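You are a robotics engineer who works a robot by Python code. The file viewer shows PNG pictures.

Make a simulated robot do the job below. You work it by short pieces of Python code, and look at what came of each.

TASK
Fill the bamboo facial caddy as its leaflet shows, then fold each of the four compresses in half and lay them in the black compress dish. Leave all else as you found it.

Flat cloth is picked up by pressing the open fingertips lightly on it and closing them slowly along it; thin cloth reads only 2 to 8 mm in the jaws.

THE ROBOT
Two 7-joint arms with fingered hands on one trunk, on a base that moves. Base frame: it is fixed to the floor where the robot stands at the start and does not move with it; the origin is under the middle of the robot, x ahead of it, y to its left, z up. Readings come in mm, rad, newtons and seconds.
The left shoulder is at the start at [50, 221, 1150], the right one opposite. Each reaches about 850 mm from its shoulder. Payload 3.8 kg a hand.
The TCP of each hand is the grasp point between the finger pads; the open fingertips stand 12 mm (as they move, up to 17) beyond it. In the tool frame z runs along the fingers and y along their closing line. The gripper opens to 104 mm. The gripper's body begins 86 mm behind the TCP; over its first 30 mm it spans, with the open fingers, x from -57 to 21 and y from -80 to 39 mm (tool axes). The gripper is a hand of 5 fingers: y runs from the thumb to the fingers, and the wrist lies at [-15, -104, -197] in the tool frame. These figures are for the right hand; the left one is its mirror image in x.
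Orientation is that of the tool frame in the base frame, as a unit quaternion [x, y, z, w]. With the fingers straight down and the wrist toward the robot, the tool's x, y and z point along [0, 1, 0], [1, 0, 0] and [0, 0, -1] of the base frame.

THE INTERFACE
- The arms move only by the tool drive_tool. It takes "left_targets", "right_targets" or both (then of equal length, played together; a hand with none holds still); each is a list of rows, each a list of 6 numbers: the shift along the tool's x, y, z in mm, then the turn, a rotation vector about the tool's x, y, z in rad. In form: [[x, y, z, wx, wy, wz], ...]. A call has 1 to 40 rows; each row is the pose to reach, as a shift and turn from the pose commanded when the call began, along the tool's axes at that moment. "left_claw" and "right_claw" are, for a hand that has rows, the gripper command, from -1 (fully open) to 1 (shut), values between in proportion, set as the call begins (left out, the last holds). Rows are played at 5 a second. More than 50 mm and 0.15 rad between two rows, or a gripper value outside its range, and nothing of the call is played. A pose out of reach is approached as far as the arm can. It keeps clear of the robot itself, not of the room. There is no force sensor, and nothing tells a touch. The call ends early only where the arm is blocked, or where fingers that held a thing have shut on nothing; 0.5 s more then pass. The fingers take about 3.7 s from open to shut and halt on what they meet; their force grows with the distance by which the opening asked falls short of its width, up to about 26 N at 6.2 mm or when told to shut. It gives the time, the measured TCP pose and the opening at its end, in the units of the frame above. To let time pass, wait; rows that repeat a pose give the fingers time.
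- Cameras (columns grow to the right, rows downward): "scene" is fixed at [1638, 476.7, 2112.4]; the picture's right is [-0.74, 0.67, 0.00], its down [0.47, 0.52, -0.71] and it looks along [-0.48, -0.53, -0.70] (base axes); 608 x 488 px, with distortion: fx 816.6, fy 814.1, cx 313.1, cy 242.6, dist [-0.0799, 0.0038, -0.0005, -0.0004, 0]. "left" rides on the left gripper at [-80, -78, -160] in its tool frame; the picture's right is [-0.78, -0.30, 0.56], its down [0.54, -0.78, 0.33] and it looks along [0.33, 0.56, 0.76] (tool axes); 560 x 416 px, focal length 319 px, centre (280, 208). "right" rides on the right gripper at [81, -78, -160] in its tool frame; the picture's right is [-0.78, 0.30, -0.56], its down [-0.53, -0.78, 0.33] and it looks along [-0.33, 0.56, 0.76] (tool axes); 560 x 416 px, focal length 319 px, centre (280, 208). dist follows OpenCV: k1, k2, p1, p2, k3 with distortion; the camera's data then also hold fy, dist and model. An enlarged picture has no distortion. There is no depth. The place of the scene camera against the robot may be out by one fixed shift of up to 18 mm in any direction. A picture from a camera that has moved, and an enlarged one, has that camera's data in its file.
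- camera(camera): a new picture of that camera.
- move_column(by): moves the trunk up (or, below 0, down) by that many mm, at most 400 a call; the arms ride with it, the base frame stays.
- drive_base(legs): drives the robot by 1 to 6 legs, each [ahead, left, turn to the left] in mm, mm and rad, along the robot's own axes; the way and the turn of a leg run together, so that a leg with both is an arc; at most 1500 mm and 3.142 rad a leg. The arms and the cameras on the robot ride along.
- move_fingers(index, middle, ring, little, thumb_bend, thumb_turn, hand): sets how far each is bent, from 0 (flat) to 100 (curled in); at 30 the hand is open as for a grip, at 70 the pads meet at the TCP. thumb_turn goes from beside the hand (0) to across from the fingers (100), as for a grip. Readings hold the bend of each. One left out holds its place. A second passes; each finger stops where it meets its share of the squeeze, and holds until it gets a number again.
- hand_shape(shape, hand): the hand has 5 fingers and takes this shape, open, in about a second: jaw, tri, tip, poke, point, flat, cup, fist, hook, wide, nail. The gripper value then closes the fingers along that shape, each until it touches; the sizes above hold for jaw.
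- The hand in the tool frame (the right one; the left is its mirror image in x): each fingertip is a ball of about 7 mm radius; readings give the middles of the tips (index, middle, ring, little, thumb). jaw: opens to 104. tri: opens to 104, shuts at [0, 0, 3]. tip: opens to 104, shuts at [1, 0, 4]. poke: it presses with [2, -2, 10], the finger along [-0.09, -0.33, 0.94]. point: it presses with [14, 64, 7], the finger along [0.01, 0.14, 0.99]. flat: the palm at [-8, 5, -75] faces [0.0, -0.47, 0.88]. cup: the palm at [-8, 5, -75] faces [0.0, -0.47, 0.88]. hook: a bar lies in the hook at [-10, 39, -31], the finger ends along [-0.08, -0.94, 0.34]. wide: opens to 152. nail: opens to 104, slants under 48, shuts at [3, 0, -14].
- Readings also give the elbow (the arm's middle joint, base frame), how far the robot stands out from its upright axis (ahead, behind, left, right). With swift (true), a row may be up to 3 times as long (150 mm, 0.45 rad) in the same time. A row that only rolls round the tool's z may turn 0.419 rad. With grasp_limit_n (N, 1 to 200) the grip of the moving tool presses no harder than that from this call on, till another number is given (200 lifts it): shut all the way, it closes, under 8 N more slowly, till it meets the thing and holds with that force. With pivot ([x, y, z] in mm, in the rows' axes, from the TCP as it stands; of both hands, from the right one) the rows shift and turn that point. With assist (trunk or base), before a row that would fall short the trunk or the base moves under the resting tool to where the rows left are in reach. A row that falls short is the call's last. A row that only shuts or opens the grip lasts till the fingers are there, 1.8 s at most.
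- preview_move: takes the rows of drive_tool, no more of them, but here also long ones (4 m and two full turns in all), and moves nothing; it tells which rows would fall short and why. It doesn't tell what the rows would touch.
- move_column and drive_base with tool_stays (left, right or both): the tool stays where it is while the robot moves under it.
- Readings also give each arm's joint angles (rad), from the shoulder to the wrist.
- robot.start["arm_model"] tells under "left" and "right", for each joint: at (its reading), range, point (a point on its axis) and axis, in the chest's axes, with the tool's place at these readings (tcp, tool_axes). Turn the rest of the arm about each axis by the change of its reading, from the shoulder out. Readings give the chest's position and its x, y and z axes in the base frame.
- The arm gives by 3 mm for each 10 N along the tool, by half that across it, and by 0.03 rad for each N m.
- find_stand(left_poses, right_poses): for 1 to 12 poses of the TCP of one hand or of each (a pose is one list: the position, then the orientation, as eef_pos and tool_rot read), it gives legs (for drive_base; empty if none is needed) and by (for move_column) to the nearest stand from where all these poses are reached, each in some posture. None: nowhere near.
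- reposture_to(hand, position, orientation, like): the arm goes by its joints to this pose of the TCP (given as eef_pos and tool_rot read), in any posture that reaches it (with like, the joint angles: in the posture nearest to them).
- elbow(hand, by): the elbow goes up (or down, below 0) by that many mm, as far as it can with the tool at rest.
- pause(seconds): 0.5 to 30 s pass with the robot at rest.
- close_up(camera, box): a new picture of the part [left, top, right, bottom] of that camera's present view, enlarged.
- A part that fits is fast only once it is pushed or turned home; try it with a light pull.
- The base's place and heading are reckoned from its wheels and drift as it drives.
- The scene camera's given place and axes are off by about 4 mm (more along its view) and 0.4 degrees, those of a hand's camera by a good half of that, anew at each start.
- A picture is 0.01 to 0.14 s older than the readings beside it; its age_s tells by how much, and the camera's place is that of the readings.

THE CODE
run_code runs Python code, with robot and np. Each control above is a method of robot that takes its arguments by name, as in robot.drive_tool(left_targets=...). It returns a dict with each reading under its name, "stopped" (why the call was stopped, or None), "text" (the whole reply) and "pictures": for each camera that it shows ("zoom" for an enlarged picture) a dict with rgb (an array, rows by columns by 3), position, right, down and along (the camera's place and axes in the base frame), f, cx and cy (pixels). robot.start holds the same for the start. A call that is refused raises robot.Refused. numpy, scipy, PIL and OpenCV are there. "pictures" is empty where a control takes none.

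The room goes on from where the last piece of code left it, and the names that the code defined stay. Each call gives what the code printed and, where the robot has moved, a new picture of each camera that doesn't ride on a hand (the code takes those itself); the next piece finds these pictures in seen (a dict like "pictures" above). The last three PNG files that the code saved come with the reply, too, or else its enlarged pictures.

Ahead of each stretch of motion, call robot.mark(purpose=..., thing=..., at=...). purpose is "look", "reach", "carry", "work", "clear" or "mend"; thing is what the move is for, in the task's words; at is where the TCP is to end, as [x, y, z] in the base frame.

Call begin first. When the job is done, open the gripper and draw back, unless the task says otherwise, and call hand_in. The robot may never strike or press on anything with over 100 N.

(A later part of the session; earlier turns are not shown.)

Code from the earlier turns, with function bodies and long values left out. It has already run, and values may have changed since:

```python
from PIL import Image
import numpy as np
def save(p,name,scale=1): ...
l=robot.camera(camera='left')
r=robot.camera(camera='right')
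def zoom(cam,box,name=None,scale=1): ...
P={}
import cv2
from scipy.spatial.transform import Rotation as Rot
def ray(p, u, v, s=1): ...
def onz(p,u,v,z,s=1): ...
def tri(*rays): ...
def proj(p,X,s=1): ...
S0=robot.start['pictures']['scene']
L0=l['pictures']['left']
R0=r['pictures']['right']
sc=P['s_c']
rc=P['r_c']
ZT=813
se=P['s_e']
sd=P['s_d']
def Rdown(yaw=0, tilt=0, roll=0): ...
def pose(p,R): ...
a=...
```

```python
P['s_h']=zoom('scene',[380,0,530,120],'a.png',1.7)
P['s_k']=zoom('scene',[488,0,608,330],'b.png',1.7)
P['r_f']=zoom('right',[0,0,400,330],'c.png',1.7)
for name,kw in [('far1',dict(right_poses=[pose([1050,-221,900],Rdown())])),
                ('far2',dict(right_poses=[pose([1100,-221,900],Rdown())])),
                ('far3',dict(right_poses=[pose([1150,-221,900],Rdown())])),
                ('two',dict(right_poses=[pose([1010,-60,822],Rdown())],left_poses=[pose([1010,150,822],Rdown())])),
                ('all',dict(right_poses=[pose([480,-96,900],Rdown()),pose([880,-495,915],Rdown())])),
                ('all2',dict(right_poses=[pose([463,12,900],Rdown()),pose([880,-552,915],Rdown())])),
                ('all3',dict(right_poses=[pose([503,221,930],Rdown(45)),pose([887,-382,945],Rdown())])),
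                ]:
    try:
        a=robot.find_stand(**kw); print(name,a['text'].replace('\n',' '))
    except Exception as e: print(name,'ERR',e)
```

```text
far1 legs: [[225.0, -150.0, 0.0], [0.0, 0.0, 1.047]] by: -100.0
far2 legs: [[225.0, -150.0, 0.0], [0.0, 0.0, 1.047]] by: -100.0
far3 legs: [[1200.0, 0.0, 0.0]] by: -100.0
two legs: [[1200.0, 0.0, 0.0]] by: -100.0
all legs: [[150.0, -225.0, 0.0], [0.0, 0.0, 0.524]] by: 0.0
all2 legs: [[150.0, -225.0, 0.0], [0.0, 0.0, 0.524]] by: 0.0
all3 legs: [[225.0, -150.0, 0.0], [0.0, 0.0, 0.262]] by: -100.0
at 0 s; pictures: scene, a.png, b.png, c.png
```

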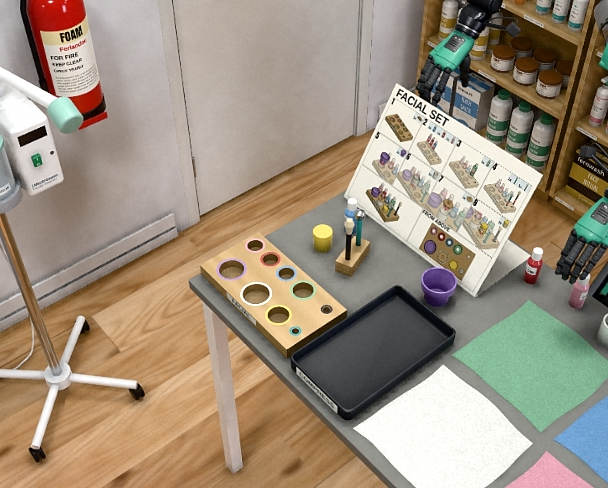

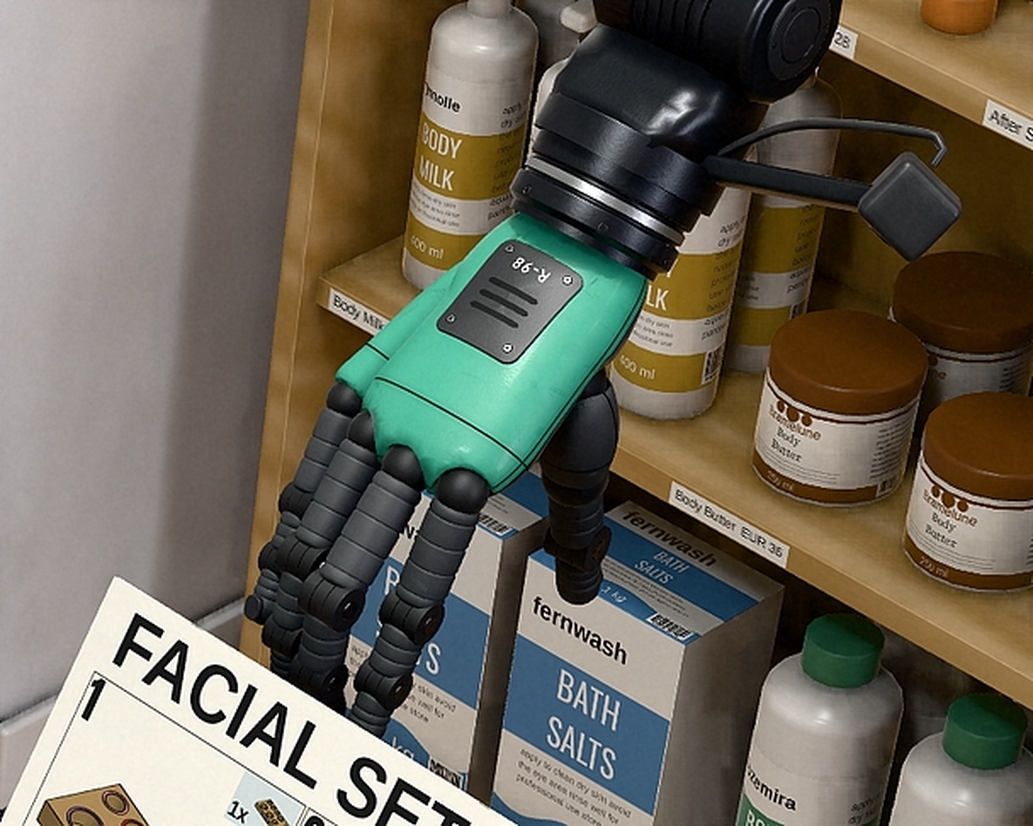

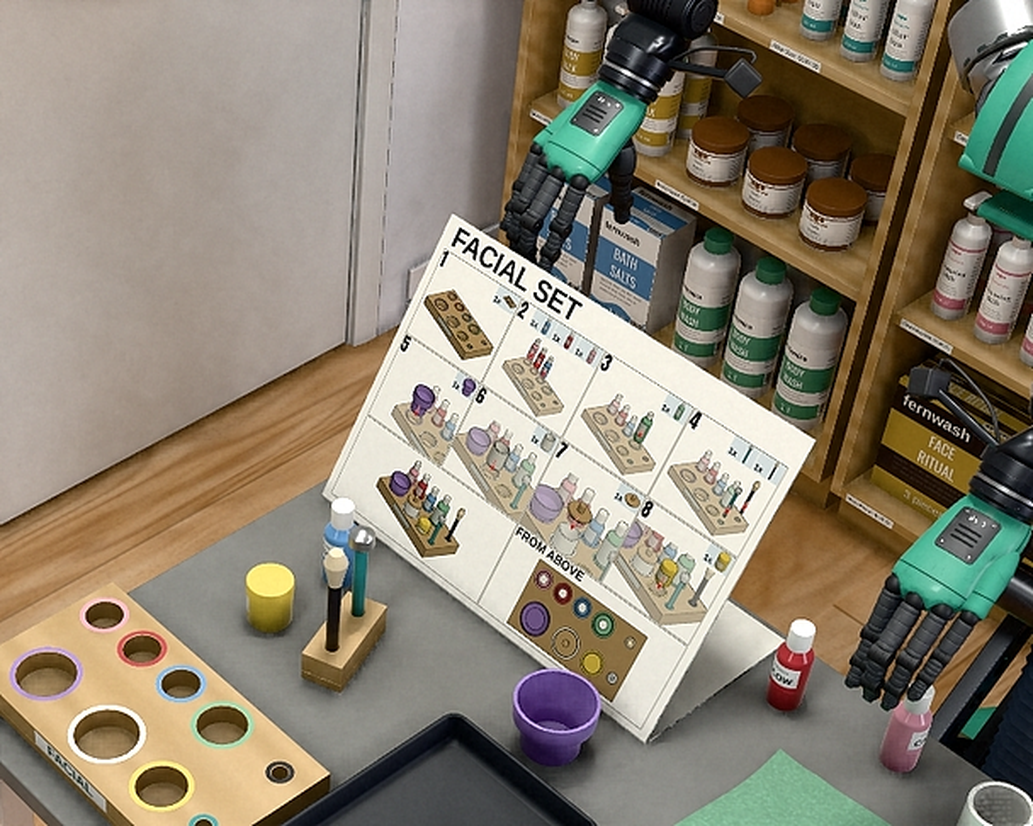

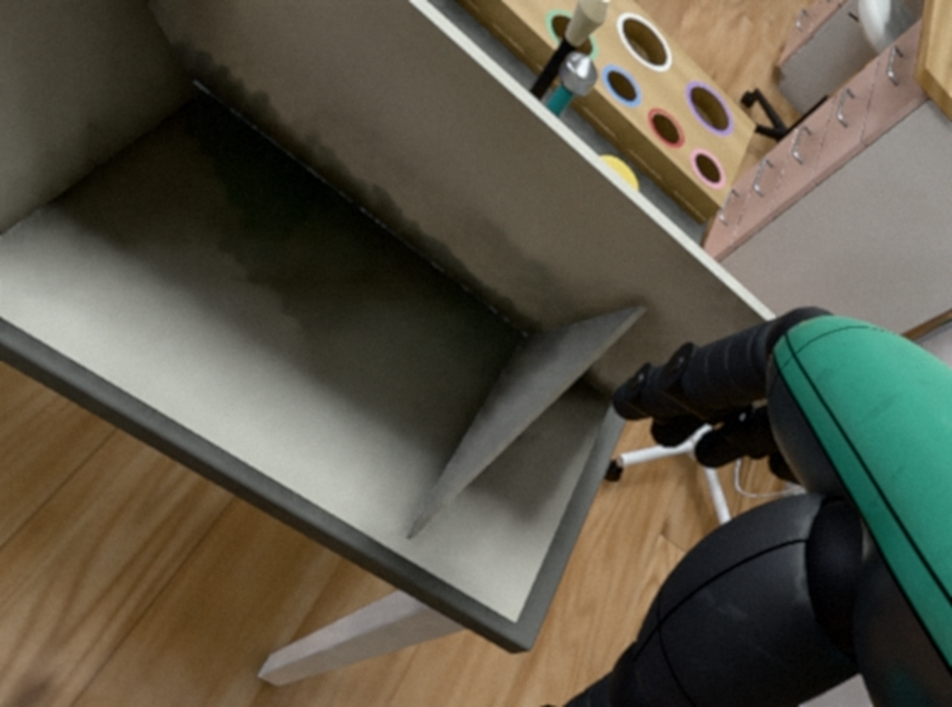

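```python
o1,d1=ray(P['r_f'],420,0,1.7); _,d2=ray(P['r_f'],774,315,1.7)
n=np.cross(d1,d2)
for uv in [(453,214),(815,437)]:
    o,d=ray(P['s_k'],*uv,1.7); t=((o1-o)@n)/(d@n); print('leaf top',o+t*d)
# obstacles on the floor
print('steamer base',onz(S0,58,378,60),'legs',onz(S0,137,392,20),onz(S0,37,455,20),onz(S0,85,325,20))
print('wall',onz(S0,200,218,0),onz(S0,10,325,0),onz(S0,385,130,0))
print('table leg',onz(S0,235,470,0),onz(P['r_f'],265,675,0,1.7))
print('shelf',onz(P['s_k'],830,505,0,1.7))
print('cabinet',onz(R0,498,178,0,1.5),onz(R0,545,45,0,1.5), 'far table',onz(L0,265,130,0,1.5),onz(L0,215,182,0,1.5),onz(L0,150,295,0,1.5))
AM=robot.start['arm_model']
def fk(hand,q,chest_p,chest_ax):
    m=AM[hand]; pts=np.array(m['point'],float); ax=np.array(m['axis'],float); ax/=np.linalg.norm(ax,axis=1)[:,None]
    T=np.eye(4); out=[]; axs=[]
    for i in range(7):
        out.append(T[:3,:3]@pts[i]+T[:3,3]); axs.append(T[:3,:3]@ax[i])
        Rm=Rot.from_rotvec(ax[i]*(q[i]-m['at'][i])).as_matrix()
        A=np.eye(4);A[:3,:3]=Rm;A[:3,3]=pts[i]-Rm@pts[i]
        T=T@A
    tcp=T[:3,:3]@np.array(m['tcp'])+T[:3,3]; Rt=T[:3,:3]@np.array(m['tool_axes']).T
    C=np.array(chest_ax,float).T; c=np.array(chest_p,float)
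    return C@tcp+c, C@Rt, np.array(out)@C.T+c, np.array(axs)@C.T
st=robot.start
for h in ('left','right'):
    p,Rm,pts,axs=fk(h,st[h+'_joint angles'],st['chest position'],st['chest axes']); print(p);print(pts)
a=robot.preview_move(right_targets=[[0,0,-150,0,0,0],[0,500,-150,0,0,0]]); print(a['text'])
a=robot.preview_move(left_targets=[[0,0,-50,0,0,0],[200,500,100,0,0,0]]); print(a['text']); print(a.keys())
```

```text
leaf top [ 446.5 -560.9 1072.9]
leaf top [ 459.3 -144.7 1071.2]
steamer base [ 1230.7 -1149.5    60. ] legs [1065.  -970.3   20. ] [1410.1 -977.9   20. ] [ 1045.  -1312.8    20. ]
wall [  435.6 -1497.      0. ] [ 1230.9 -1500.3     0. ] [ -484.7 -1414.6     0. ]
table leg [1000.5 -565.8    0. ] [ 436.1 -524.7    0. ]
shelf [-634.  -666.4    0. ]
cabinet [ 1978.7 -1017.4     0. ] [ 3240.1 -1028.6     0. ] far table [2815.9  893.6    0. ] [2796.6 1312.1    0. ] [2398.2 1907.4    0. ]
[500.4   3.2 960.1]
[[  49.7  152.2 1149.7]
 [  49.7  221.2 1149.7]
 [ 123.9  259.3 1122.8]
 [ 311.9  323.1 1065.9]
 [ 357.9  227.3 1090.6]
 [ 394.7   17.5 1156.7]
 [ 428.    17.7 1113.1]]
[ 356.2 -475.1 1034.7]
[[  49.7 -152.  1149.7]
 [  49.8 -221.  1149.8]
 [   5.3 -287.2 1186.2]
 [ -73.2 -457.  1273.7]
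 [  31.6 -486.8 1268.1]
 [ 251.6 -492.2 1231.7]
 [ 284.7 -491.7 1187.8]]
right hand would fall short: row 2 (row 2: joint 2 at its end (1 is at the shoulder); short by 192.0 mm and 0.0 rad; no clear posture reaches the last pose from here; it does with the base 300.0 mm ahead and 0.0 to the left; with assist the robot looks for a place from which the rows are in reach)
right fingertips at the last pose, as now bent (base frame): [[914.0, -467.0, 1182.0], [915.0, -484.0, 1180.0], [915.0, -501.0, 1184.0], [913.0, -516.0, 1203.0], [797.0, -473.0, 1183.0]]
left hand would fall short: row 2 (row 2: the arm is stretched; short by 257.0 mm and 0.0 rad; no clear posture reaches the last pose from here; it does with the base 300.0 mm ahead and 0.0 to the left; with assist the robot looks for a place from which the rows are in reach)
left fingertips at the last pose, as now bent (base frame): [[1059.0, 198.0, 862.0], [1060.0, 215.0, 861.0], [1060.0, 232.0, 865.0], [1057.0, 247.0, 884.0], [942.0, 204.0, 862.0]]
dict_keys(['stopped', 'text', 'left hand would fall short', 'left fingertips at the last pose, as now bent (base frame)', 'pictures'])
at 0 s; pictures: scene
```

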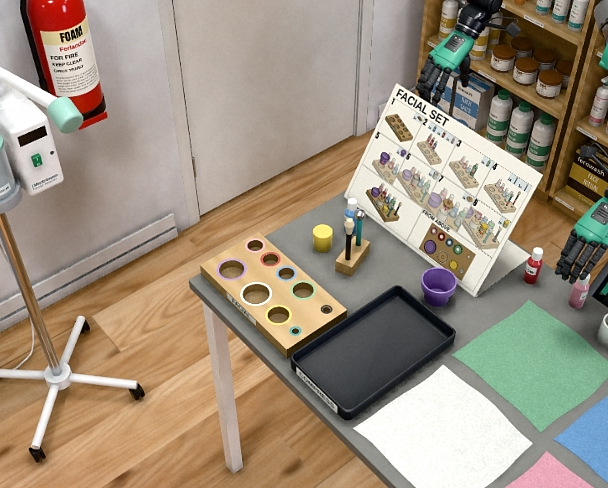

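```python
import time
from scipy.optimize import least_squares
def zoom_at(cam,base,X,w=100):
    u,v=proj(base,X)[0]; H,W=base['rgb'].shape[:2]; h=w*H/W
    u=min(max(u,w/2),W-w/2); v=min(max(v,h/2),H-h/2)
    return zoom(cam,[u-w/2,v-h/2,u+w/2,v+h/2])
P['c1']=zoom_at('scene',S0,[925,-500,843],102); save(P['c1'],'a.png',1.7)
P['c2']=zoom_at('scene',S0,[925,-360,843],102); save(P['c2'],'b.png',1.7)
P['c3']=zoom_at('scene',S0,[725,-440,865],102); save(P['c3'],'c.png',1.7)
```

```text
at 0 s; pictures: a.png, b.png, c.png
```

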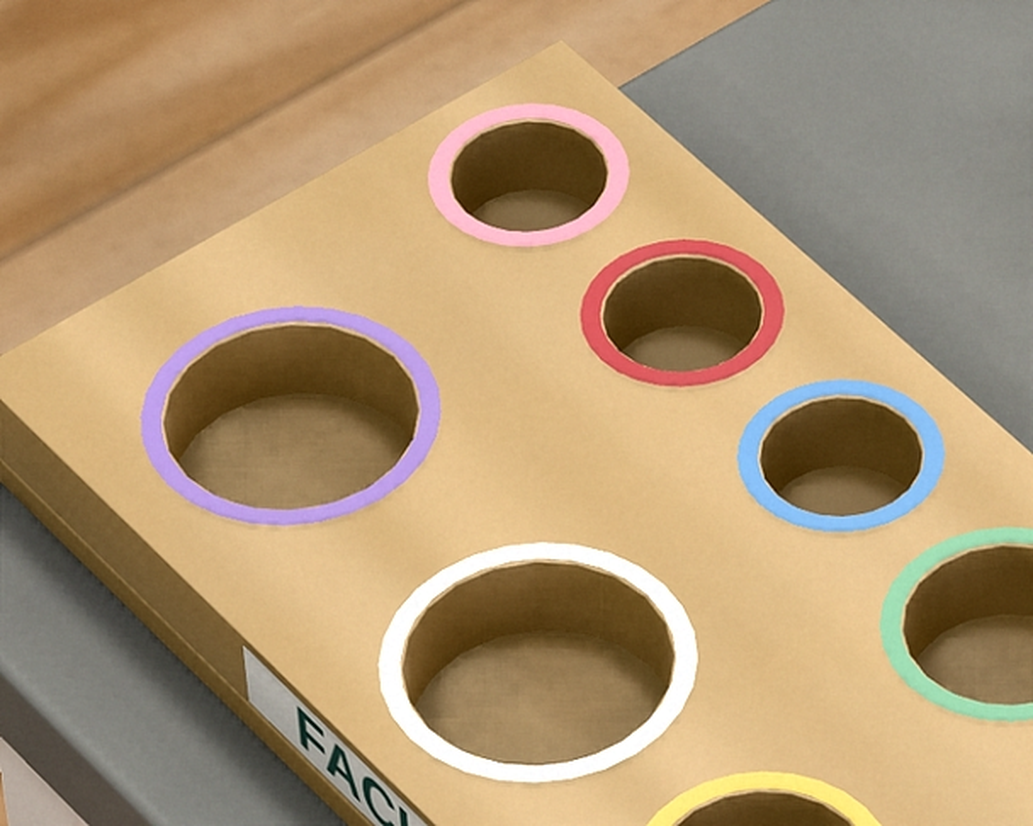

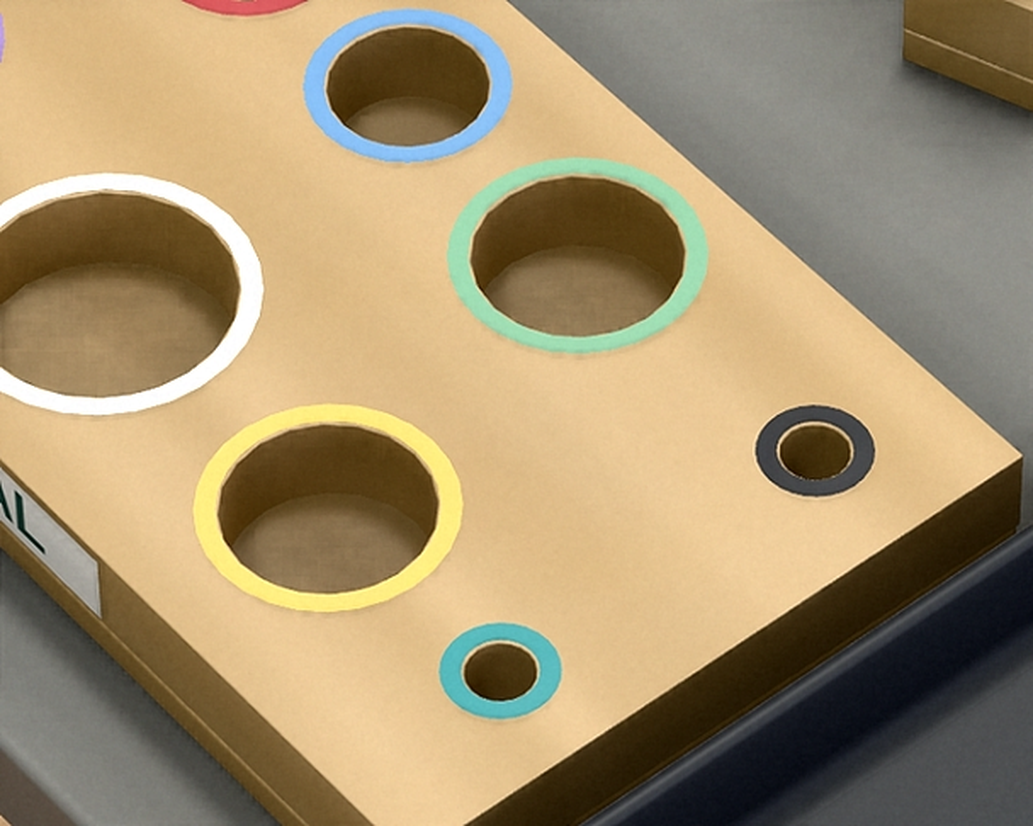

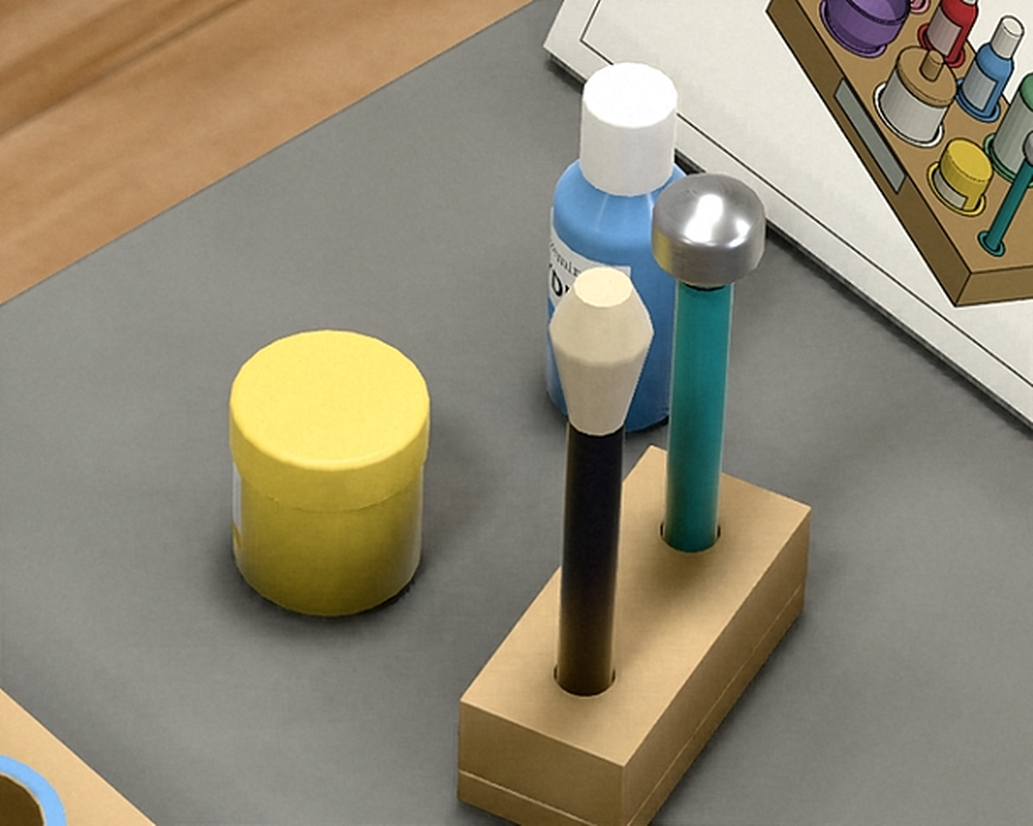

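```python
def width(p,a,b,X,s=1.7):
    # distance between the two rays at the depth of X
    o,d1=ray(p,*a,s);_,d2=ray(p,*b,s); D=np.linalg.norm(np.array(X)-o)
    return round(float(D*np.linalg.norm(d1-d2)),1)
def zat(p,uv,xy,s=1.7):
    o,d=ray(p,*uv,s); t=((np.array(xy[:2])-o[:2])@d[:2])/(d[:2]@d[:2]); return o+t*d
def ring_fit(p,c0,z,r_in,r_out,dbg=False):
    # fit outer edge of coloured ring along radial profiles on plane z
    img=p['rgb'].astype(np.float32); c=np.array(c0[:2],float)
    for it in range(3):
        pts=[];st_=[]
        for th in np.linspace(0,2*np.pi,72,endpoint=False):
            rr=np.arange(r_in,r_out,0.1); X=np.stack([c[0]+rr*np.cos(th),c[1]+rr*np.sin(th),np.full_like(rr,z)],1)
            uv=proj(p,X).astype(np.float32)
            if uv.min()<1 or uv[:,0].max()>img.shape[1]-2 or uv[:,1].max()>img.shape[0]-2: continue
            pr=cv2.remap(img,uv[None,:,0],uv[None,:,1],cv2.INTER_LINEAR)[0]
            from scipy.ndimage import gaussian_filter1d
            g=np.linalg.norm(gaussian_filter1d(pr,3,axis=0,order=1,mode='nearest'),axis=1)
            k=g.argmax(); pts.append(X[k,:2]); st_.append(g[k])
        pts=np.array(pts)
        f=least_squares(lambda v:np.linalg.norm(pts-v[:2],axis=1)-v[2],[c[0],c[1],(r_in+r_out)/2],loss='cauchy',f_scale=0.3)
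        c=f.x[:2]
    return f.x,float(np.median(np.abs(f.fun)))
ZC=843
HS={}
for n,k,uv,e1,e2,o1,o2 in [('pink','c1',(529,174),(452,175),(607,175),(428,175),(630,175)),('red','c1',(682,312),(603,313),(762,313),(581,313),(784,313)),('blue','c1',(841,455),(761,455),(922,455),(738,455),(945,455)),
  ('purple','c1',(291,415),(164,417),(418,413),(141,417),(441,413)),('white','c1',(538,661),(404,662),(672,660),(378,662),(697,660)),('green','c2',(577,255),(471,255),(683,255),(447,255),(709,255)),
  ('yellow','c2',(328,508),(219,508),(438,508),(193,508),(463,508)),('teal','c2',(500,671),(464,671),(537,671),(439,671),(562,671)),('black','c2',(815,451),(779,451),(850,451),(755,451),(875,451))]:
    X=onz(P[k],*uv,ZC,1.7); di=width(P[k],e1,e2,X); do=width(P[k],o1,o2,X)
    f,res=ring_fit(P[k],X,ZC,do/2-2,do/2+2.5)
    HS[n]=dict(c=np.array([f[0],f[1],ZC]),di=di,do=2*f[2]); print(n,X,di,do,f,round(res,2))
X=onz(P['c2'],1021,456,ZC,1.7); print('caddy h',X,zat(P['c2'],(1021,533),X))
X=HS['purple']['c']; a=onz(P['c1'],291,325,ZC,1.7); print('depth',zat(P['c1'],(291,396),a))
c3=P['c3']
B=onz(c3,327,545,ZT,1.7); print('pot',B,width(c3,(233,545),(421,545),B),zat(c3,(329,398),B),width(c3,(229,405),(430,405),B+[0,0,50]))
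B=onz(c3,612,385,ZT,1.7); print('blue',B,zat(c3,(629,96),B),width(c3,(582,100),(677,100),B+[0,0,88]),zat(c3,(627,160),B))
B=onz(c3,584,678,ZC,1.7); print('brush',B,width(c3,(557,660),(614,660),B),zat(c3,(603,287),B),zat(c3,(602,333),B),zat(c3,(597,415),B),width(c3,(550,333),(654,333),B+[0,0,90]))
B=onz(c3,690,533,ZC,1.7); print('roller',B,width(c3,(665,520),(719,520),B),zat(c3,(709,205),B),zat(c3,(708,250),B),width(c3,(652,225),(766,225),B+[0,0,90]))
B=onz(c3,460,700,ZC,1.7); print('block',B,zat(c3,(459,800),B),onz(c3,624,766,ZC,1.7),onz(c3,811,507,ZC,1.7),onz(c3,652,446,ZC,1.7))
sr=P['s_r']; B=onz(sr,396,385,ZT,1.7); print('red',B,width(sr,(350,380),(443,392),B),zat(sr,(447,203),B))
B=onz(sr,697,547,ZT,1.7); print('pink',B,width(sr,(648,540),(746,555),B))
B=onz(sd,770,195,ZT,1.7); T=zat(sd,(782,115),B); print('bowl',B,width(sd,(714,195),(826,198),B),T,width(sd,(702,112),(864,118),T))
```

```text
pink [ 877.9 -556.2  843. ] 34.0 44.3 [ 878.  -556.2   22.2] 0.1
red [ 880.1 -501.2  843. ] 34.3 43.8 [ 880.1 -501.1   22.1] 0.06
blue [ 882.2 -446.1  843. ] 34.2 43.9 [ 882.2 -446.1   22.1] 0.06
purple [ 961.7 -533.6  843. ] 53.9 63.7 [ 961.6 -533.8   32. ] 0.1
white [ 967.1 -443.8  843. ] 55.4 66.0 [ 967.  -443.8   33.1] 0.09
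green [ 887.8 -386.2  843. ] 43.7 54.1 [ 887.5 -386.2   27. ] 0.06
yellow [ 970.1 -368.6  843. ] 43.9 54.1 [ 969.9 -368.9   27.1] 0.1
teal [ 972.1 -314.   843. ] 14.4 24.2 [ 972.  -314.    12.1] 0.02
black [ 887.4 -314.2  843. ] 14.3 24.2 [ 887.3 -314.2   12.1] 0.0
caddy h [ 857.5 -285.4  843. ] [ 857.  -284.9  819. ]
depth [ 946.5 -555.6  821. ]
pot [ 747.8 -478.5  813. ] 41.9 [ 747.8 -478.4  858.4] 43.9
blue [ 664.9 -473.1  813. ] [ 664.3 -472.4  900.9] 20.8 [ 664.2 -472.3  882. ]
brush [ 754.8 -389.8  843. ] 12.2 [ 754.5 -389.5  957.6] [ 754.3 -389.3  944.7] [ 754.6 -389.6  921.2] 21.4
roller [ 707.2 -406.2  843. ] 11.7 [ 707.  -406.   939.9] [ 706.8 -405.8  927.1] 23.9
block [ 779.  -402.8  843. ] [ 778.7 -402.6  811.9] [ 766.5 -365.4  843. ] [ 681.9 -394.2  843. ] [ 694.3 -431.3  843. ]
red [480.3 -99.2 813. ] 30.1 [480.3 -99.  899.1]
pink [466.    9.8 813. ] 30.4
bowl [ 675.1 -200.4  813. ] 51.7 [ 675.3 -200.7  867.9] 73.1
at 0 s; pictures: none, as the robot has not moved
```

```python
from scipy.spatial.transform import Slerp
ST=dict(robot.start); CMD={}
def upd(a):
    for k,v in a.items():
        if k not in('pictures','text'): ST[k]=v
    return a
def meas(h): return np.array(ST[h+'_eef_pos'],float),Rot.from_quat(ST[h+'_tool_rot']).as_matrix()
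def sync():
    for h in('left','right'): CMD[h]=meas(h)
sync()
def yaw_of(R): return float(np.degrees(np.arctan2(R[1,1],R[0,1])))
def show(h='left'):
    p,R=meas(h)
    print(h,'t',ST['time_s'],'p',p,'yaw %.1f'%yaw_of(R),'z-axis',np.round(R[:,2],3).tolist(),'w',ST[h+'_grip_width'],'elbow',ST[h+'_elbow'],'q',ST[h+'_joint angles'],'stopped',ST['stopped'])
def dense(p0,R0,wps,blend,n=60):
    # wps: (pos,R,vlimit); corners rounded; returns dense poses on a common parameter
    ps=[np.array(p0,float)]+[np.array(w[0],float) for w in wps]; Rs=Rot.from_matrix([R0]+[w[1] for w in wps])
    m=len(wps); u=np.linspace(0,m,m*n*4+1); ps=np.array(ps)
    lin=lambda x:np.stack([np.interp(x,np.arange(m+1),ps[:,k]) for k in range(3)],-1)
    Pp=lin(u); sl=Slerp(np.arange(m+1),Rs); Q=sl(u).as_quat()
    for i in range(1,m):
        b=blend[i-1] if hasattr(blend,'__len__') else blend
        la=np.linalg.norm(ps[i]-ps[i-1]);lb=np.linalg.norm(ps[i+1]-ps[i])
        if b<=0 or la<1e-6 or lb<1e-6: continue
        fa=min(0.5,b/la);fb=min(0.5,b/lb); idx=np.where((u>=i-fa)&(u<=i+fb))[0]
        t=np.where(u[idx]<i,0.5*(u[idx]-(i-fa))/fa,0.5+0.5*(u[idx]-i)/fb)[:,None]
        Pp[idx]=(1-t)**2*lin(i-fa)+2*t*(1-t)*ps[i]+t**2*lin(i+fb)
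    v=np.array([wps[min(int(x),m-1)][2] for x in u],float)
    return Pp,Rot.from_quat(Q),v
def plan(W,blend=40,acc=12,wmax=0.12):
    D={h:dense(*CMD[h],W[h],blend) for h in W}
    N=len(next(iter(D.values()))[0]); ds=np.zeros(N-1); vl=np.full(N,1e9)
    for h,(Pp,Rr,v) in D.items():
        ds=np.maximum(ds,np.maximum(np.linalg.norm(np.diff(Pp,axis=0),axis=1),(Rr[:-1].inv()*Rr[1:]).magnitude()*45/wmax)); vl=np.minimum(vl,v)
    ds=np.maximum(ds,1e-6); v=vl.copy(); v[0]=min(v[0],3);v[-1]=min(v[-1],2)
    for i in range(N-1): v[i+1]=min(v[i+1],np.sqrt(v[i]**2+2*acc*ds[i]))
    for i in range(N-2,-1,-1): v[i]=min(v[i],np.sqrt(v[i+1]**2+2*acc*ds[i]))
    T=np.r_[0,np.cumsum(2*ds/(v[1:]+v[:-1]))]; n=max(1,int(np.ceil(T[-1]-1e-6)))
    k=np.interp(np.arange(1,n+1)*T[-1]/n,T,np.arange(N))
    out={}
    for h,(Pp,Rr,_) in D.items():
        pp=np.stack([np.interp(k,np.arange(N),Pp[:,j]) for j in range(3)],1); rr=Slerp(np.arange(N),Rr)(np.clip(k,0,N-1)).as_matrix()
        out[h]=list(zip(pp,rr))
    return out
def rows_of(h,poses):
    p0,R0=CMD[h]
    return [[float(x) for x in np.r_[R0.T@(p-p0),Rot.from_matrix(R0.T@R).as_rotvec()]] for p,R in poses]
def claw(w): return float(np.clip(1-w/52,-1,1))
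def play(poses,w=None,lim=None,check=True,dry=False):
    n=len(next(iter(poses.values()))); a=None
    for s in range(0,n,40):
        kw={h+'_targets':rows_of(h,poses[h][s:s+40]) for h in poses}
        if check or dry:
            pv=robot.preview_move(**kw)
            if dry: print(n,'rows',pv['text']); return pv
            if 'would fall short: row' in pv['text']: print('NOT PLAYED',pv['text']); raise RuntimeError('short')
        if s==0 and w is not None:
            for h in poses:
                wh=w.get(h) if isinstance(w,dict) else w
                if wh is not None: kw[h+'_claw']=claw(wh)
        if lim is not None: kw['grasp_limit_n']=lim
        a=upd(robot.drive_tool(**kw))
        if a['stopped']: print('STOPPED',a['stopped']); sync(); return a
        for h in poses: CMD[h]=poses[h][s:s+40][-1]
    return a
def go(h,wps,w=None,lim=None,blend=40,dry=False,acc=12,check=True):
    return play(plan({h:wps},blend,acc),w,lim,dry=dry,check=check)
def grip(h,w,lim=None,n=1):
    hs=[h] if isinstance(h,str) else h
    return play({k:[CMD[k]]*n for k in hs},w,lim,check=False)
def mark(purpose,thing,at): robot.mark(purpose=purpose,thing=thing,at=[float(x) for x in at])
go('left',[([481,-97,940],Rdown(-5),40),([481,-97,897],Rdown(-5),15)],dry=True)
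```

```text
8 rows every row is in reach
left fingertips at the last pose, as now bent (base frame): [[538.0, -108.0, 894.0], [541.0, -91.0, 893.0], [543.0, -74.0, 897.0], [541.0, -59.0, 916.0], [422.0, -92.0, 895.0]]
at 0 s; pictures: scene
```

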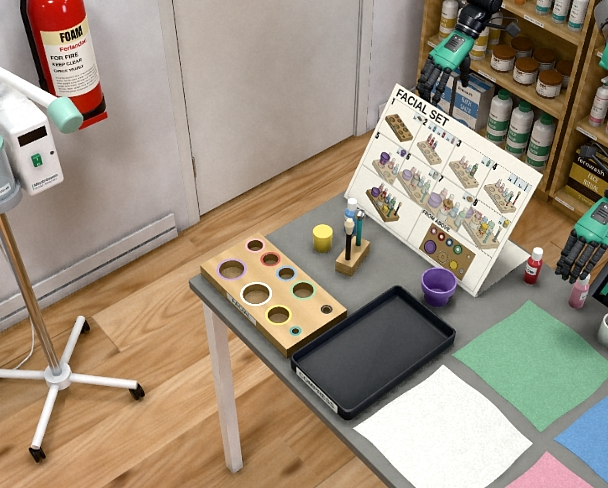

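```python
from PIL import ImageDraw
def tips(h):
    p,R=meas(h); return np.array(ST[h+'_fingertips'])@R.T+p
def overlay(p,name,s=1.7,pts=(),circles=(),balls=(),lines=()):
    im=Image.fromarray(p['rgb']).resize((int(p['rgb'].shape[1]*s),int(p['rgb'].shape[0]*s)),Image.LANCZOS); d=ImageDraw.Draw(im)
    for X in pts:
        u,v=proj(p,X,s)[0]; d.line([u-5,v,u+5,v],fill=(255,0,0));d.line([u,v-5,u,v+5],fill=(255,0,0))
    for c,r_ in circles:
        th=np.linspace(0,2*np.pi,49); X=np.array(c)+np.stack([r_*np.cos(th),r_*np.sin(th),0*th],1)
        for u,v in proj(p,X,s): d.ellipse([u-1,v-1,u+1,v+1],fill=(255,0,255))
    for c,r_ in balls:
        o=np.array(c)-p['position']; o/=np.linalg.norm(o); a=np.cross(o,[0,0,1]);a/=np.linalg.norm(a);b=np.cross(o,a)
        th=np.linspace(0,2*np.pi,25); X=np.array(c)+r_*(np.cos(th)[:,None]*a+np.sin(th)[:,None]*b)
        for u,v in proj(p,X,s): d.ellipse([u-1,v-1,u+1,v+1],fill=(255,255,0))
    for L in lines:
        d.line([tuple(x) for x in proj(p,L,s)],fill=(255,0,0))
    im.save(name)
overlay(P['s_r'],'a.png',balls=[(t,7) for t in tips('left')])
overlay(P['s_h'],'b.png',balls=[(t,7) for t in tips('right')])
overlay(P['l_b'],'c.png',balls=[(t,7) for t in tips('left')],circles=[([466,12,900],10.5),([466,12,813],15)])
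```

```text
at 0 s; pictures: a.png, b.png, c.png
```

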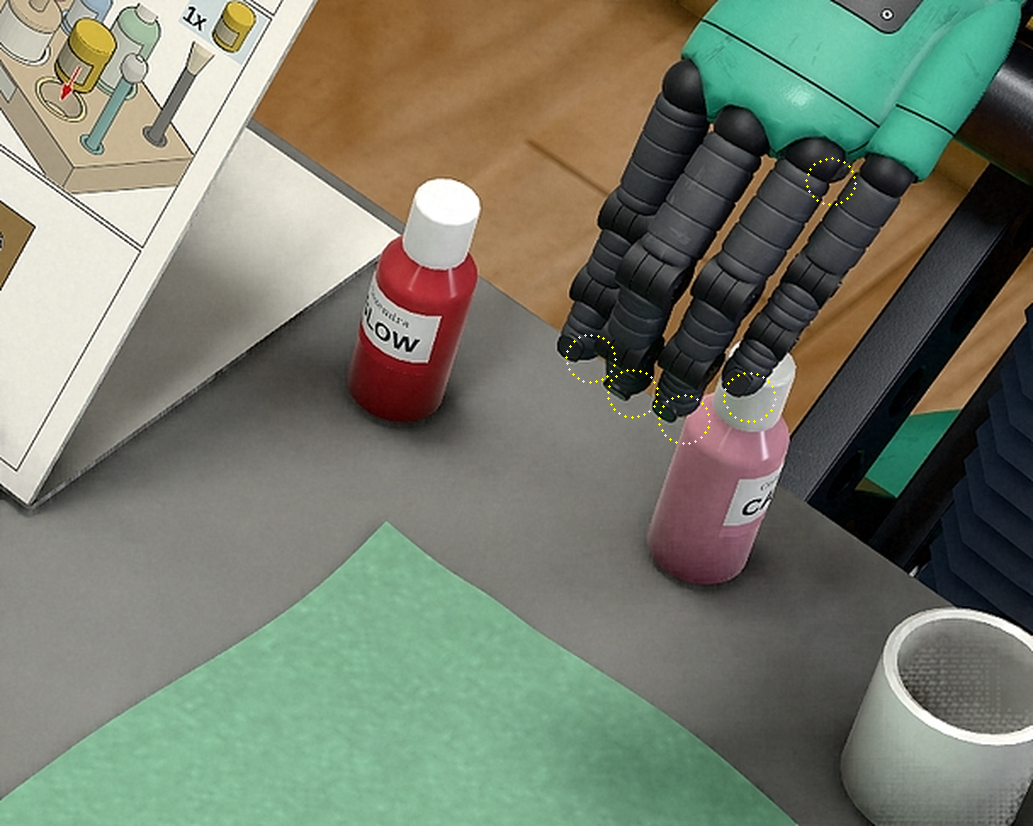

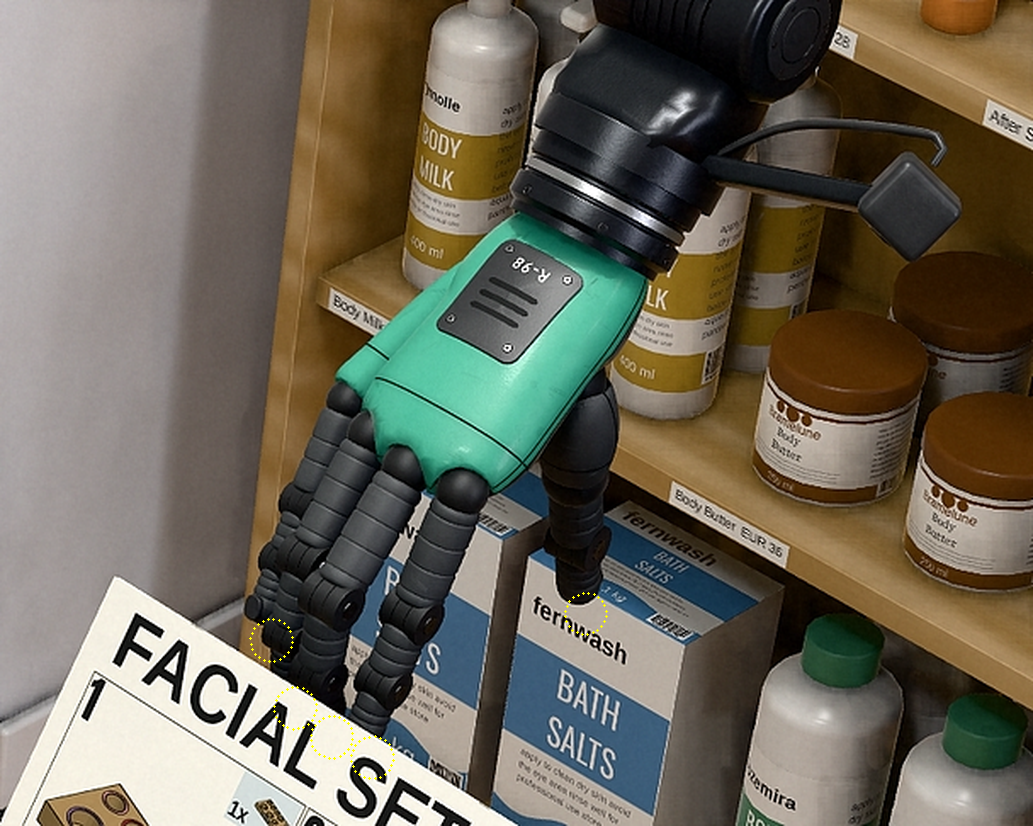

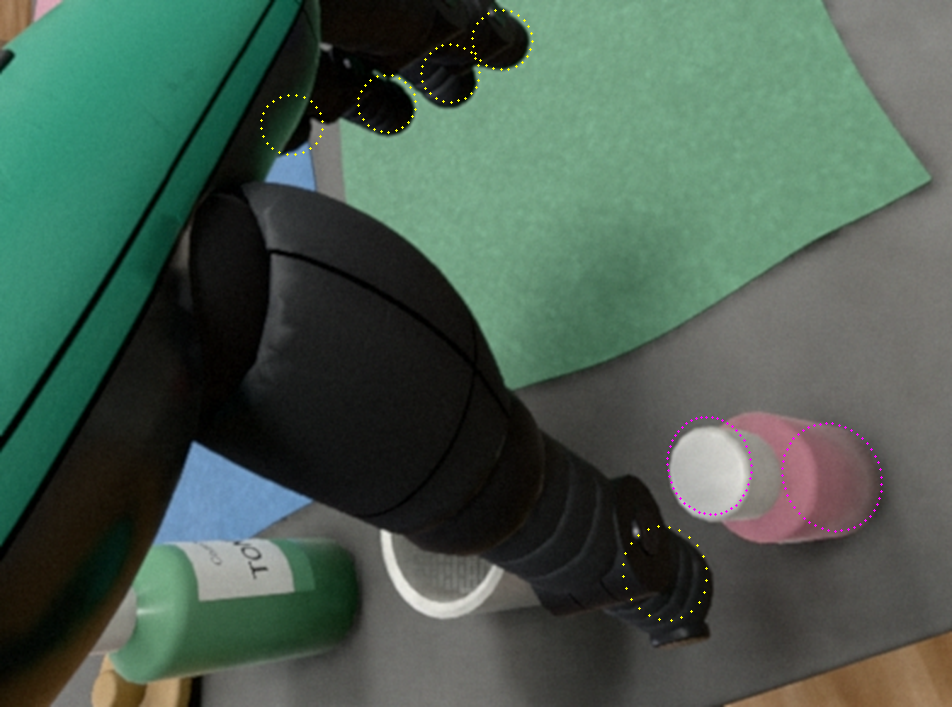

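```python
mark('reach','red bottle',[481,-95,897])
a=upd(robot.hand_shape(shape='tri',hand='left')); print(ST['left_fingertips'],ST['left_bend'])
go('left',[([480,-94,935],Rdown(-5),35)],w=56); show()
print(ST['left_fingertips'],ST['chest position'])
def cam(h): return robot.camera(camera=h)['pictures'][h]
L1=cam('left'); save(L1,'a.png',1.5)
P['l1']=zoom_at('left',L1,[480,-96,880],200)
overlay(P['l1'],'b.png',balls=[(t,7) for t in tips('left')],circles=[([480,-96,900],10.5),([480,-96,813],15)])
P['s1']=zoom_at('scene',S0,[480,-96,920],130)
overlay(P['s1'],'c.png',balls=[(t,7) for t in tips('left')])
```

```text
[[-8.1, 58.5, 2.9], [9.7, 59.0, 3.7], [25.4, -8.3, -49.8], [35.4, -8.8, -55.0], [0.0, -58.7, 1.6]] [31.0, 30.0, 92.0, 92.0, 30.0, 97.0]
left t 2.6 p [479.5 -94.9 934.7] yaw -5.1 z-axis [-0.003, 0.0, -1.0] w 55.0 elbow [327.2, 246.0, 1058.0] q [1.363, 0.183, -1.302, 1.772, 0.63, -1.682, 1.292] stopped None
[[-8.8, 35.4, 3.9], [8.8, 35.2, 4.1], [25.5, -6.5, -54.9], [36.2, -8.4, -61.5], [0.1, -36.0, 3.7]] [10.2, -0.1, 1155.2]
at 3 s; pictures: scene, a.png, b.png, c.png
```

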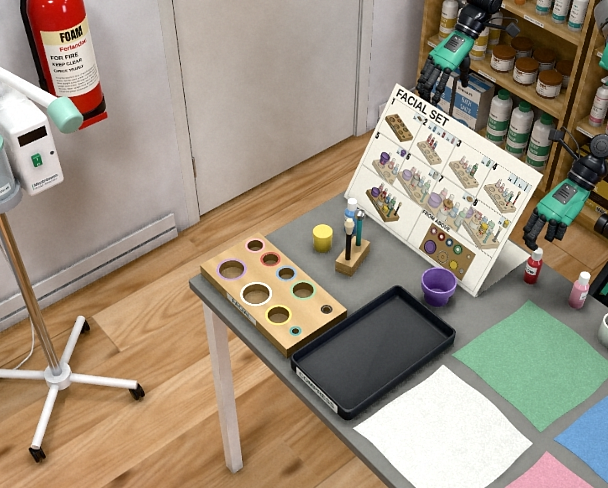

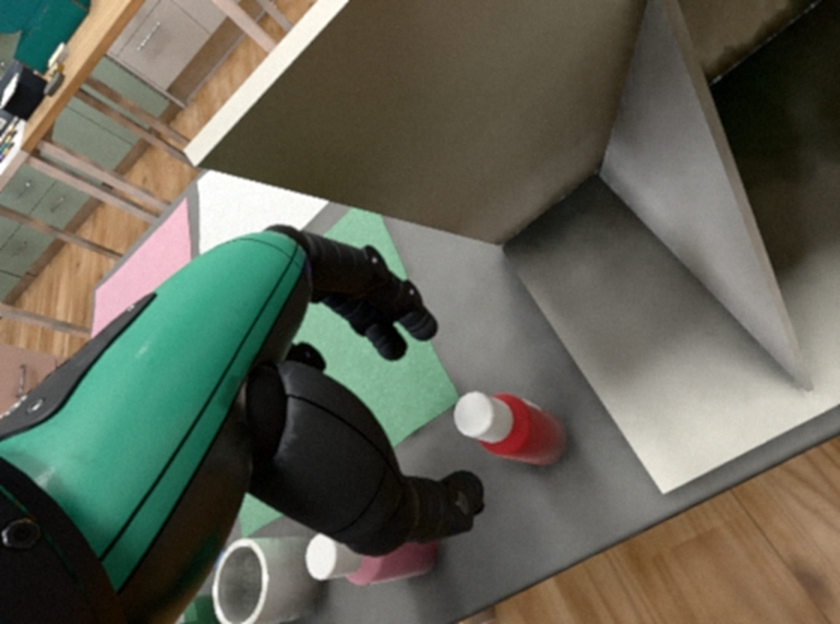

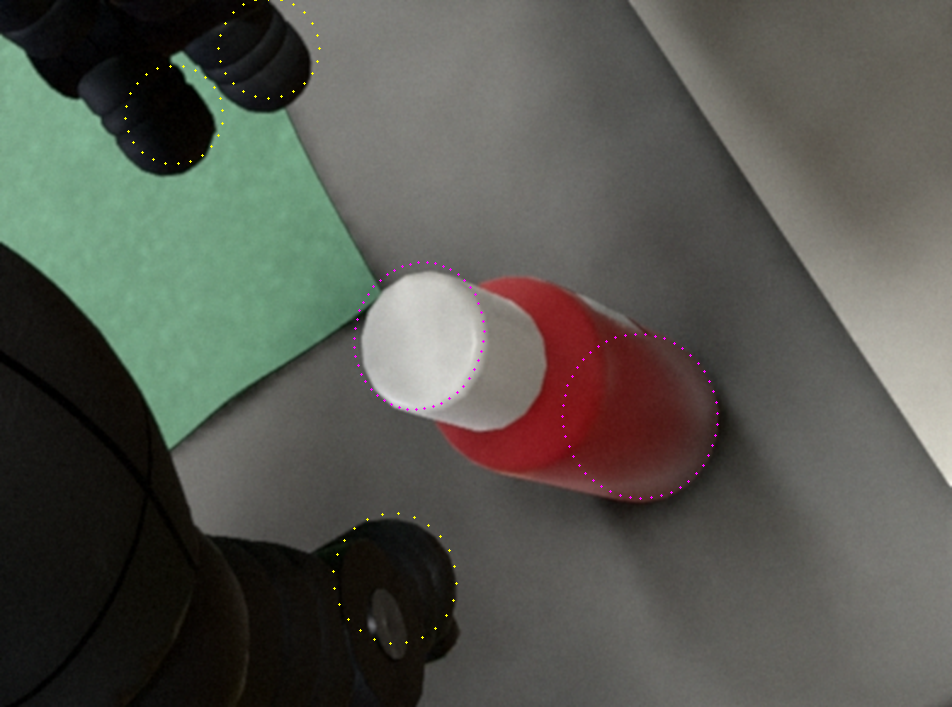

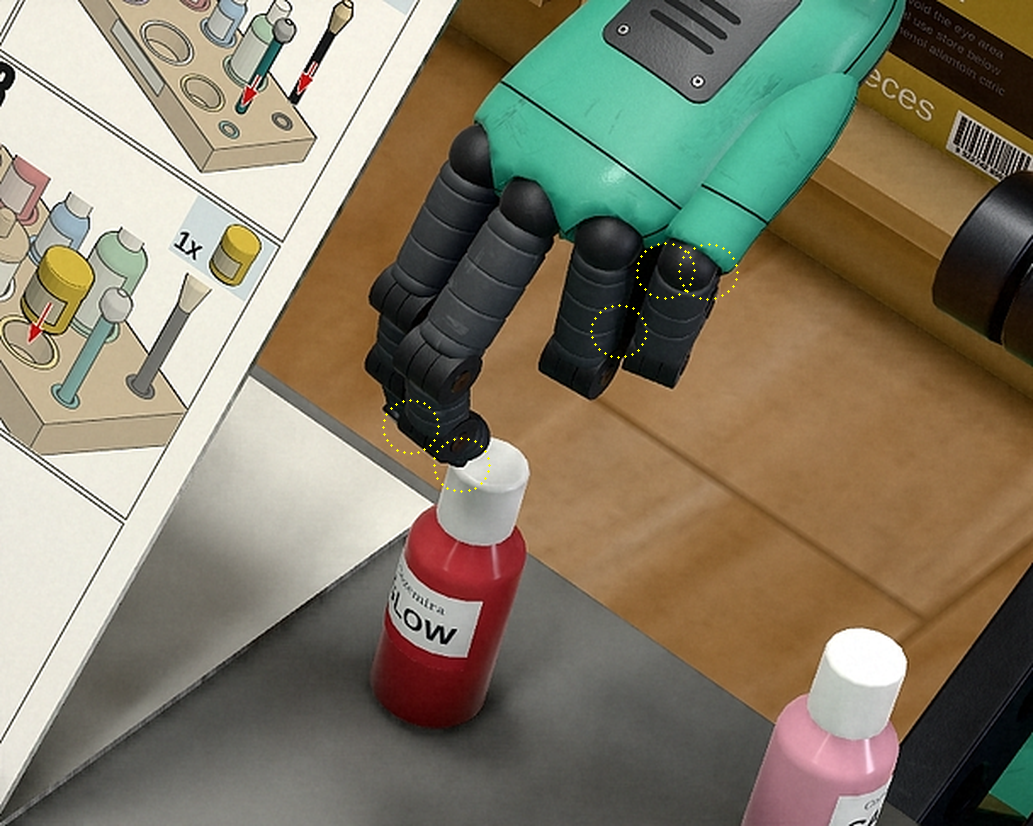

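```python
print(onz(P['l1'],421,341,900,1.7),tri(ray(P['l1'],421,341,1.7),ray(P['l_t'],752,570,1.7)))
go('left',[([480,-95.5,895.5],Rdown(-5),15)],w=44)
grip('left',0,lim=12,n=1); show(); print(ST['left_fingertips'],ST['left_bend'])
L1=cam('left')
P['l1']=zoom_at('left',L1,[480,-96,870],200)
overlay(P['l1'],'b.png',balls=[(t,7) for t in tips('left')],circles=[([480,-96,900],10.5),([480,-96,813],15)])
P['s1']=zoom_at('scene',S0,[480,-96,880],110)
overlay(P['s1'],'c.png',balls=[(t,7) for t in tips('left')])
```

```text
[478.9 -96.1 900. ] (array([481.6, -93.8, 893.9]), [0.0, 0.0])
left t 6.0 p [479.9 -95.8 895. ] yaw -5.2 z-axis [-0.003, 0.0, -1.0] w 12.6 elbow [319.9, 247.9, 1039.9] q [1.302, 0.192, -1.353, 1.752, 0.564, -1.62, 1.309] stopped None
[[-9.7, 10.0, 3.7], [7.2, 14.1, 4.6], [24.8, -6.8, -59.0], [35.9, -8.1, -65.6], [-0.4, -16.6, 2.6]] [67.0, 65.0, 98.0, 99.0, 64.0, 100.0]
at 6 s; pictures: scene, b.png, c.png
```

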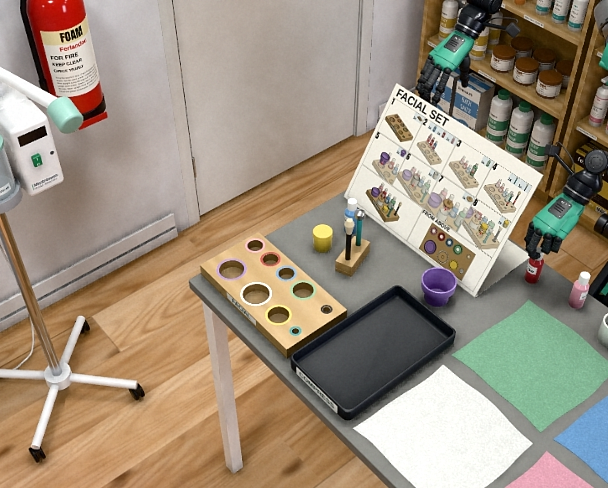

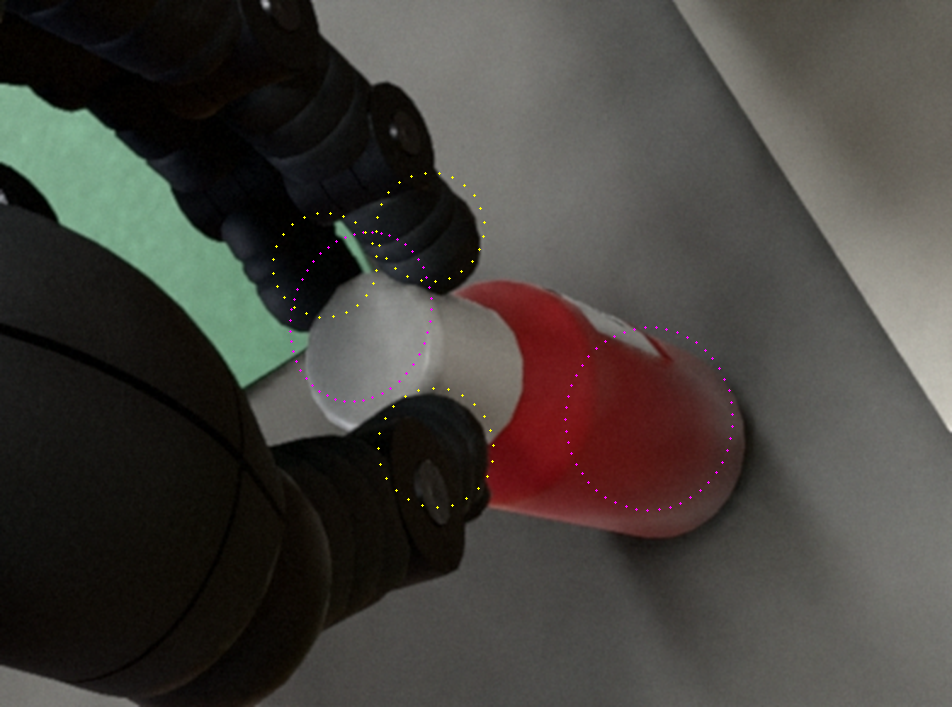

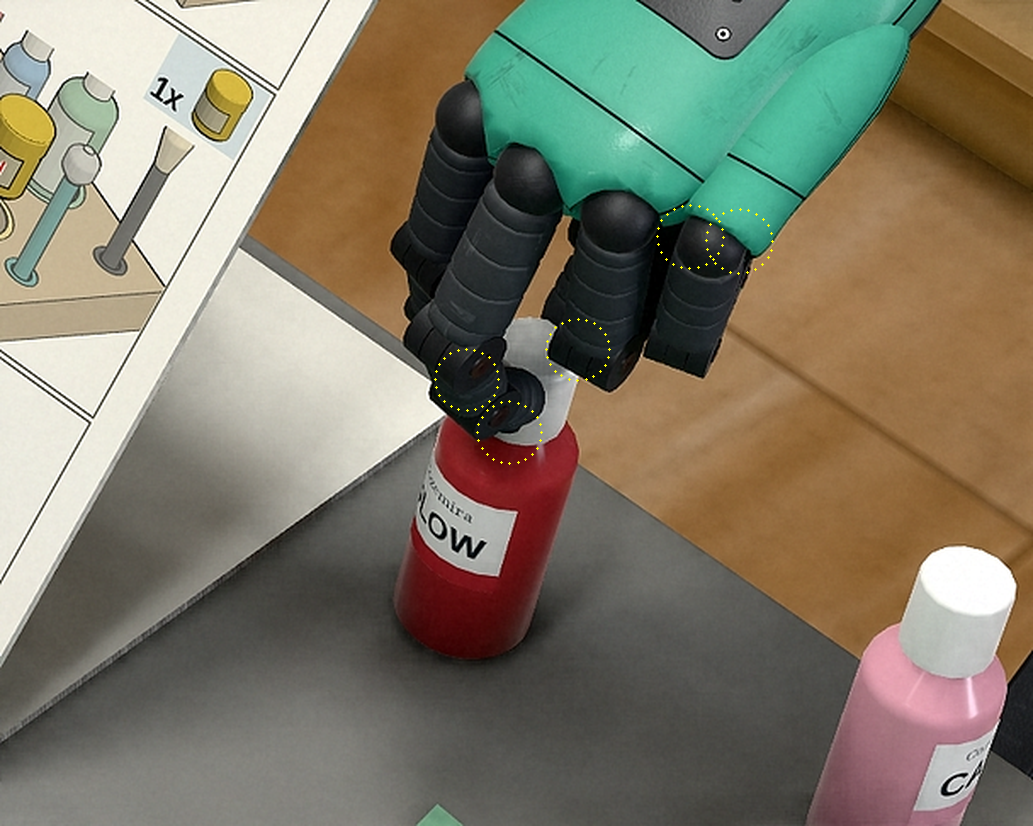

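```python
G_red=meas('left')
mark('carry','red bottle',[880,-497,935])
a=upd(robot.move_column(by=100)); sync(); show(); show('right'); print(ST['chest position'],ST['chest axes'],ST['stands out'],ST['trunk travel left (down, up)'])
for name,kw in [('purple',dict(left_poses=[pose([963,-528,875],Rdown(-45))])),
                ('pink',dict(left_poses=[pose([880,-552,905],Rdown(-45))])),
                ('white',dict(left_poses=[pose([967,-440,875],Rdown(-30))])),
                ('red',dict(left_poses=[pose([880,-497,905],Rdown(-45))]))]:
    print(name,robot.find_stand(**kw)['text'].replace('\n',' '))
L1=cam('left'); P['l1']=zoom_at('left',L1,[480,-96,970],200)
overlay(P['l1'],'b.png',balls=[(t,7) for t in tips('left')],circles=[([480,-96,1000],10.5),([480,-96,913],15)])
P['s1']=zoom('scene',[448,0,608,330],'c.png',1.7)
```

```text
left t 7.8 p [480.5 -95.9 993.9] yaw -5.1 z-axis [-0.0, -0.003, -1.0] w 10.9 elbow [248.0, 206.0, 1068.0] q [0.867, 0.033, -0.998, 1.656, 0.199, -1.676, 0.951] stopped None
right t 7.8 p [ 356.2 -475.6 1133.4] yaw 0.4 z-axis [0.001, 0.007, -1.0] w 103.7 elbow [-78.0, -481.8, 1345.9] q [1.012, 2.128, -0.948, 2.096, 1.85, -0.852, 0.061] stopped None
[-16.3, -0.5, 1257.1] [[0.999, 0.0, -0.0454], [0.0, 1.0, 0.0003], [0.0454, -0.0003, 0.999]] [530.0, 320.0, 290.0, 540.0] [-328.0, 129.0]
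purple legs: [[225.0, -225.0, 0.0], [0.0, 0.0, -1.047]] by: -200.0
pink legs: [[225.0, -225.0, 0.0], [0.0, 0.0, -1.047]] by: -200.0
white legs: [[225.0, -150.0, 0.0], [0.0, 0.0, -1.047]] by: -200.0
red legs: [[150.0, -225.0, 0.0], [0.0, 0.0, -1.047]] by: -200.0
at 8 s; pictures: scene, b.png, c.png
```

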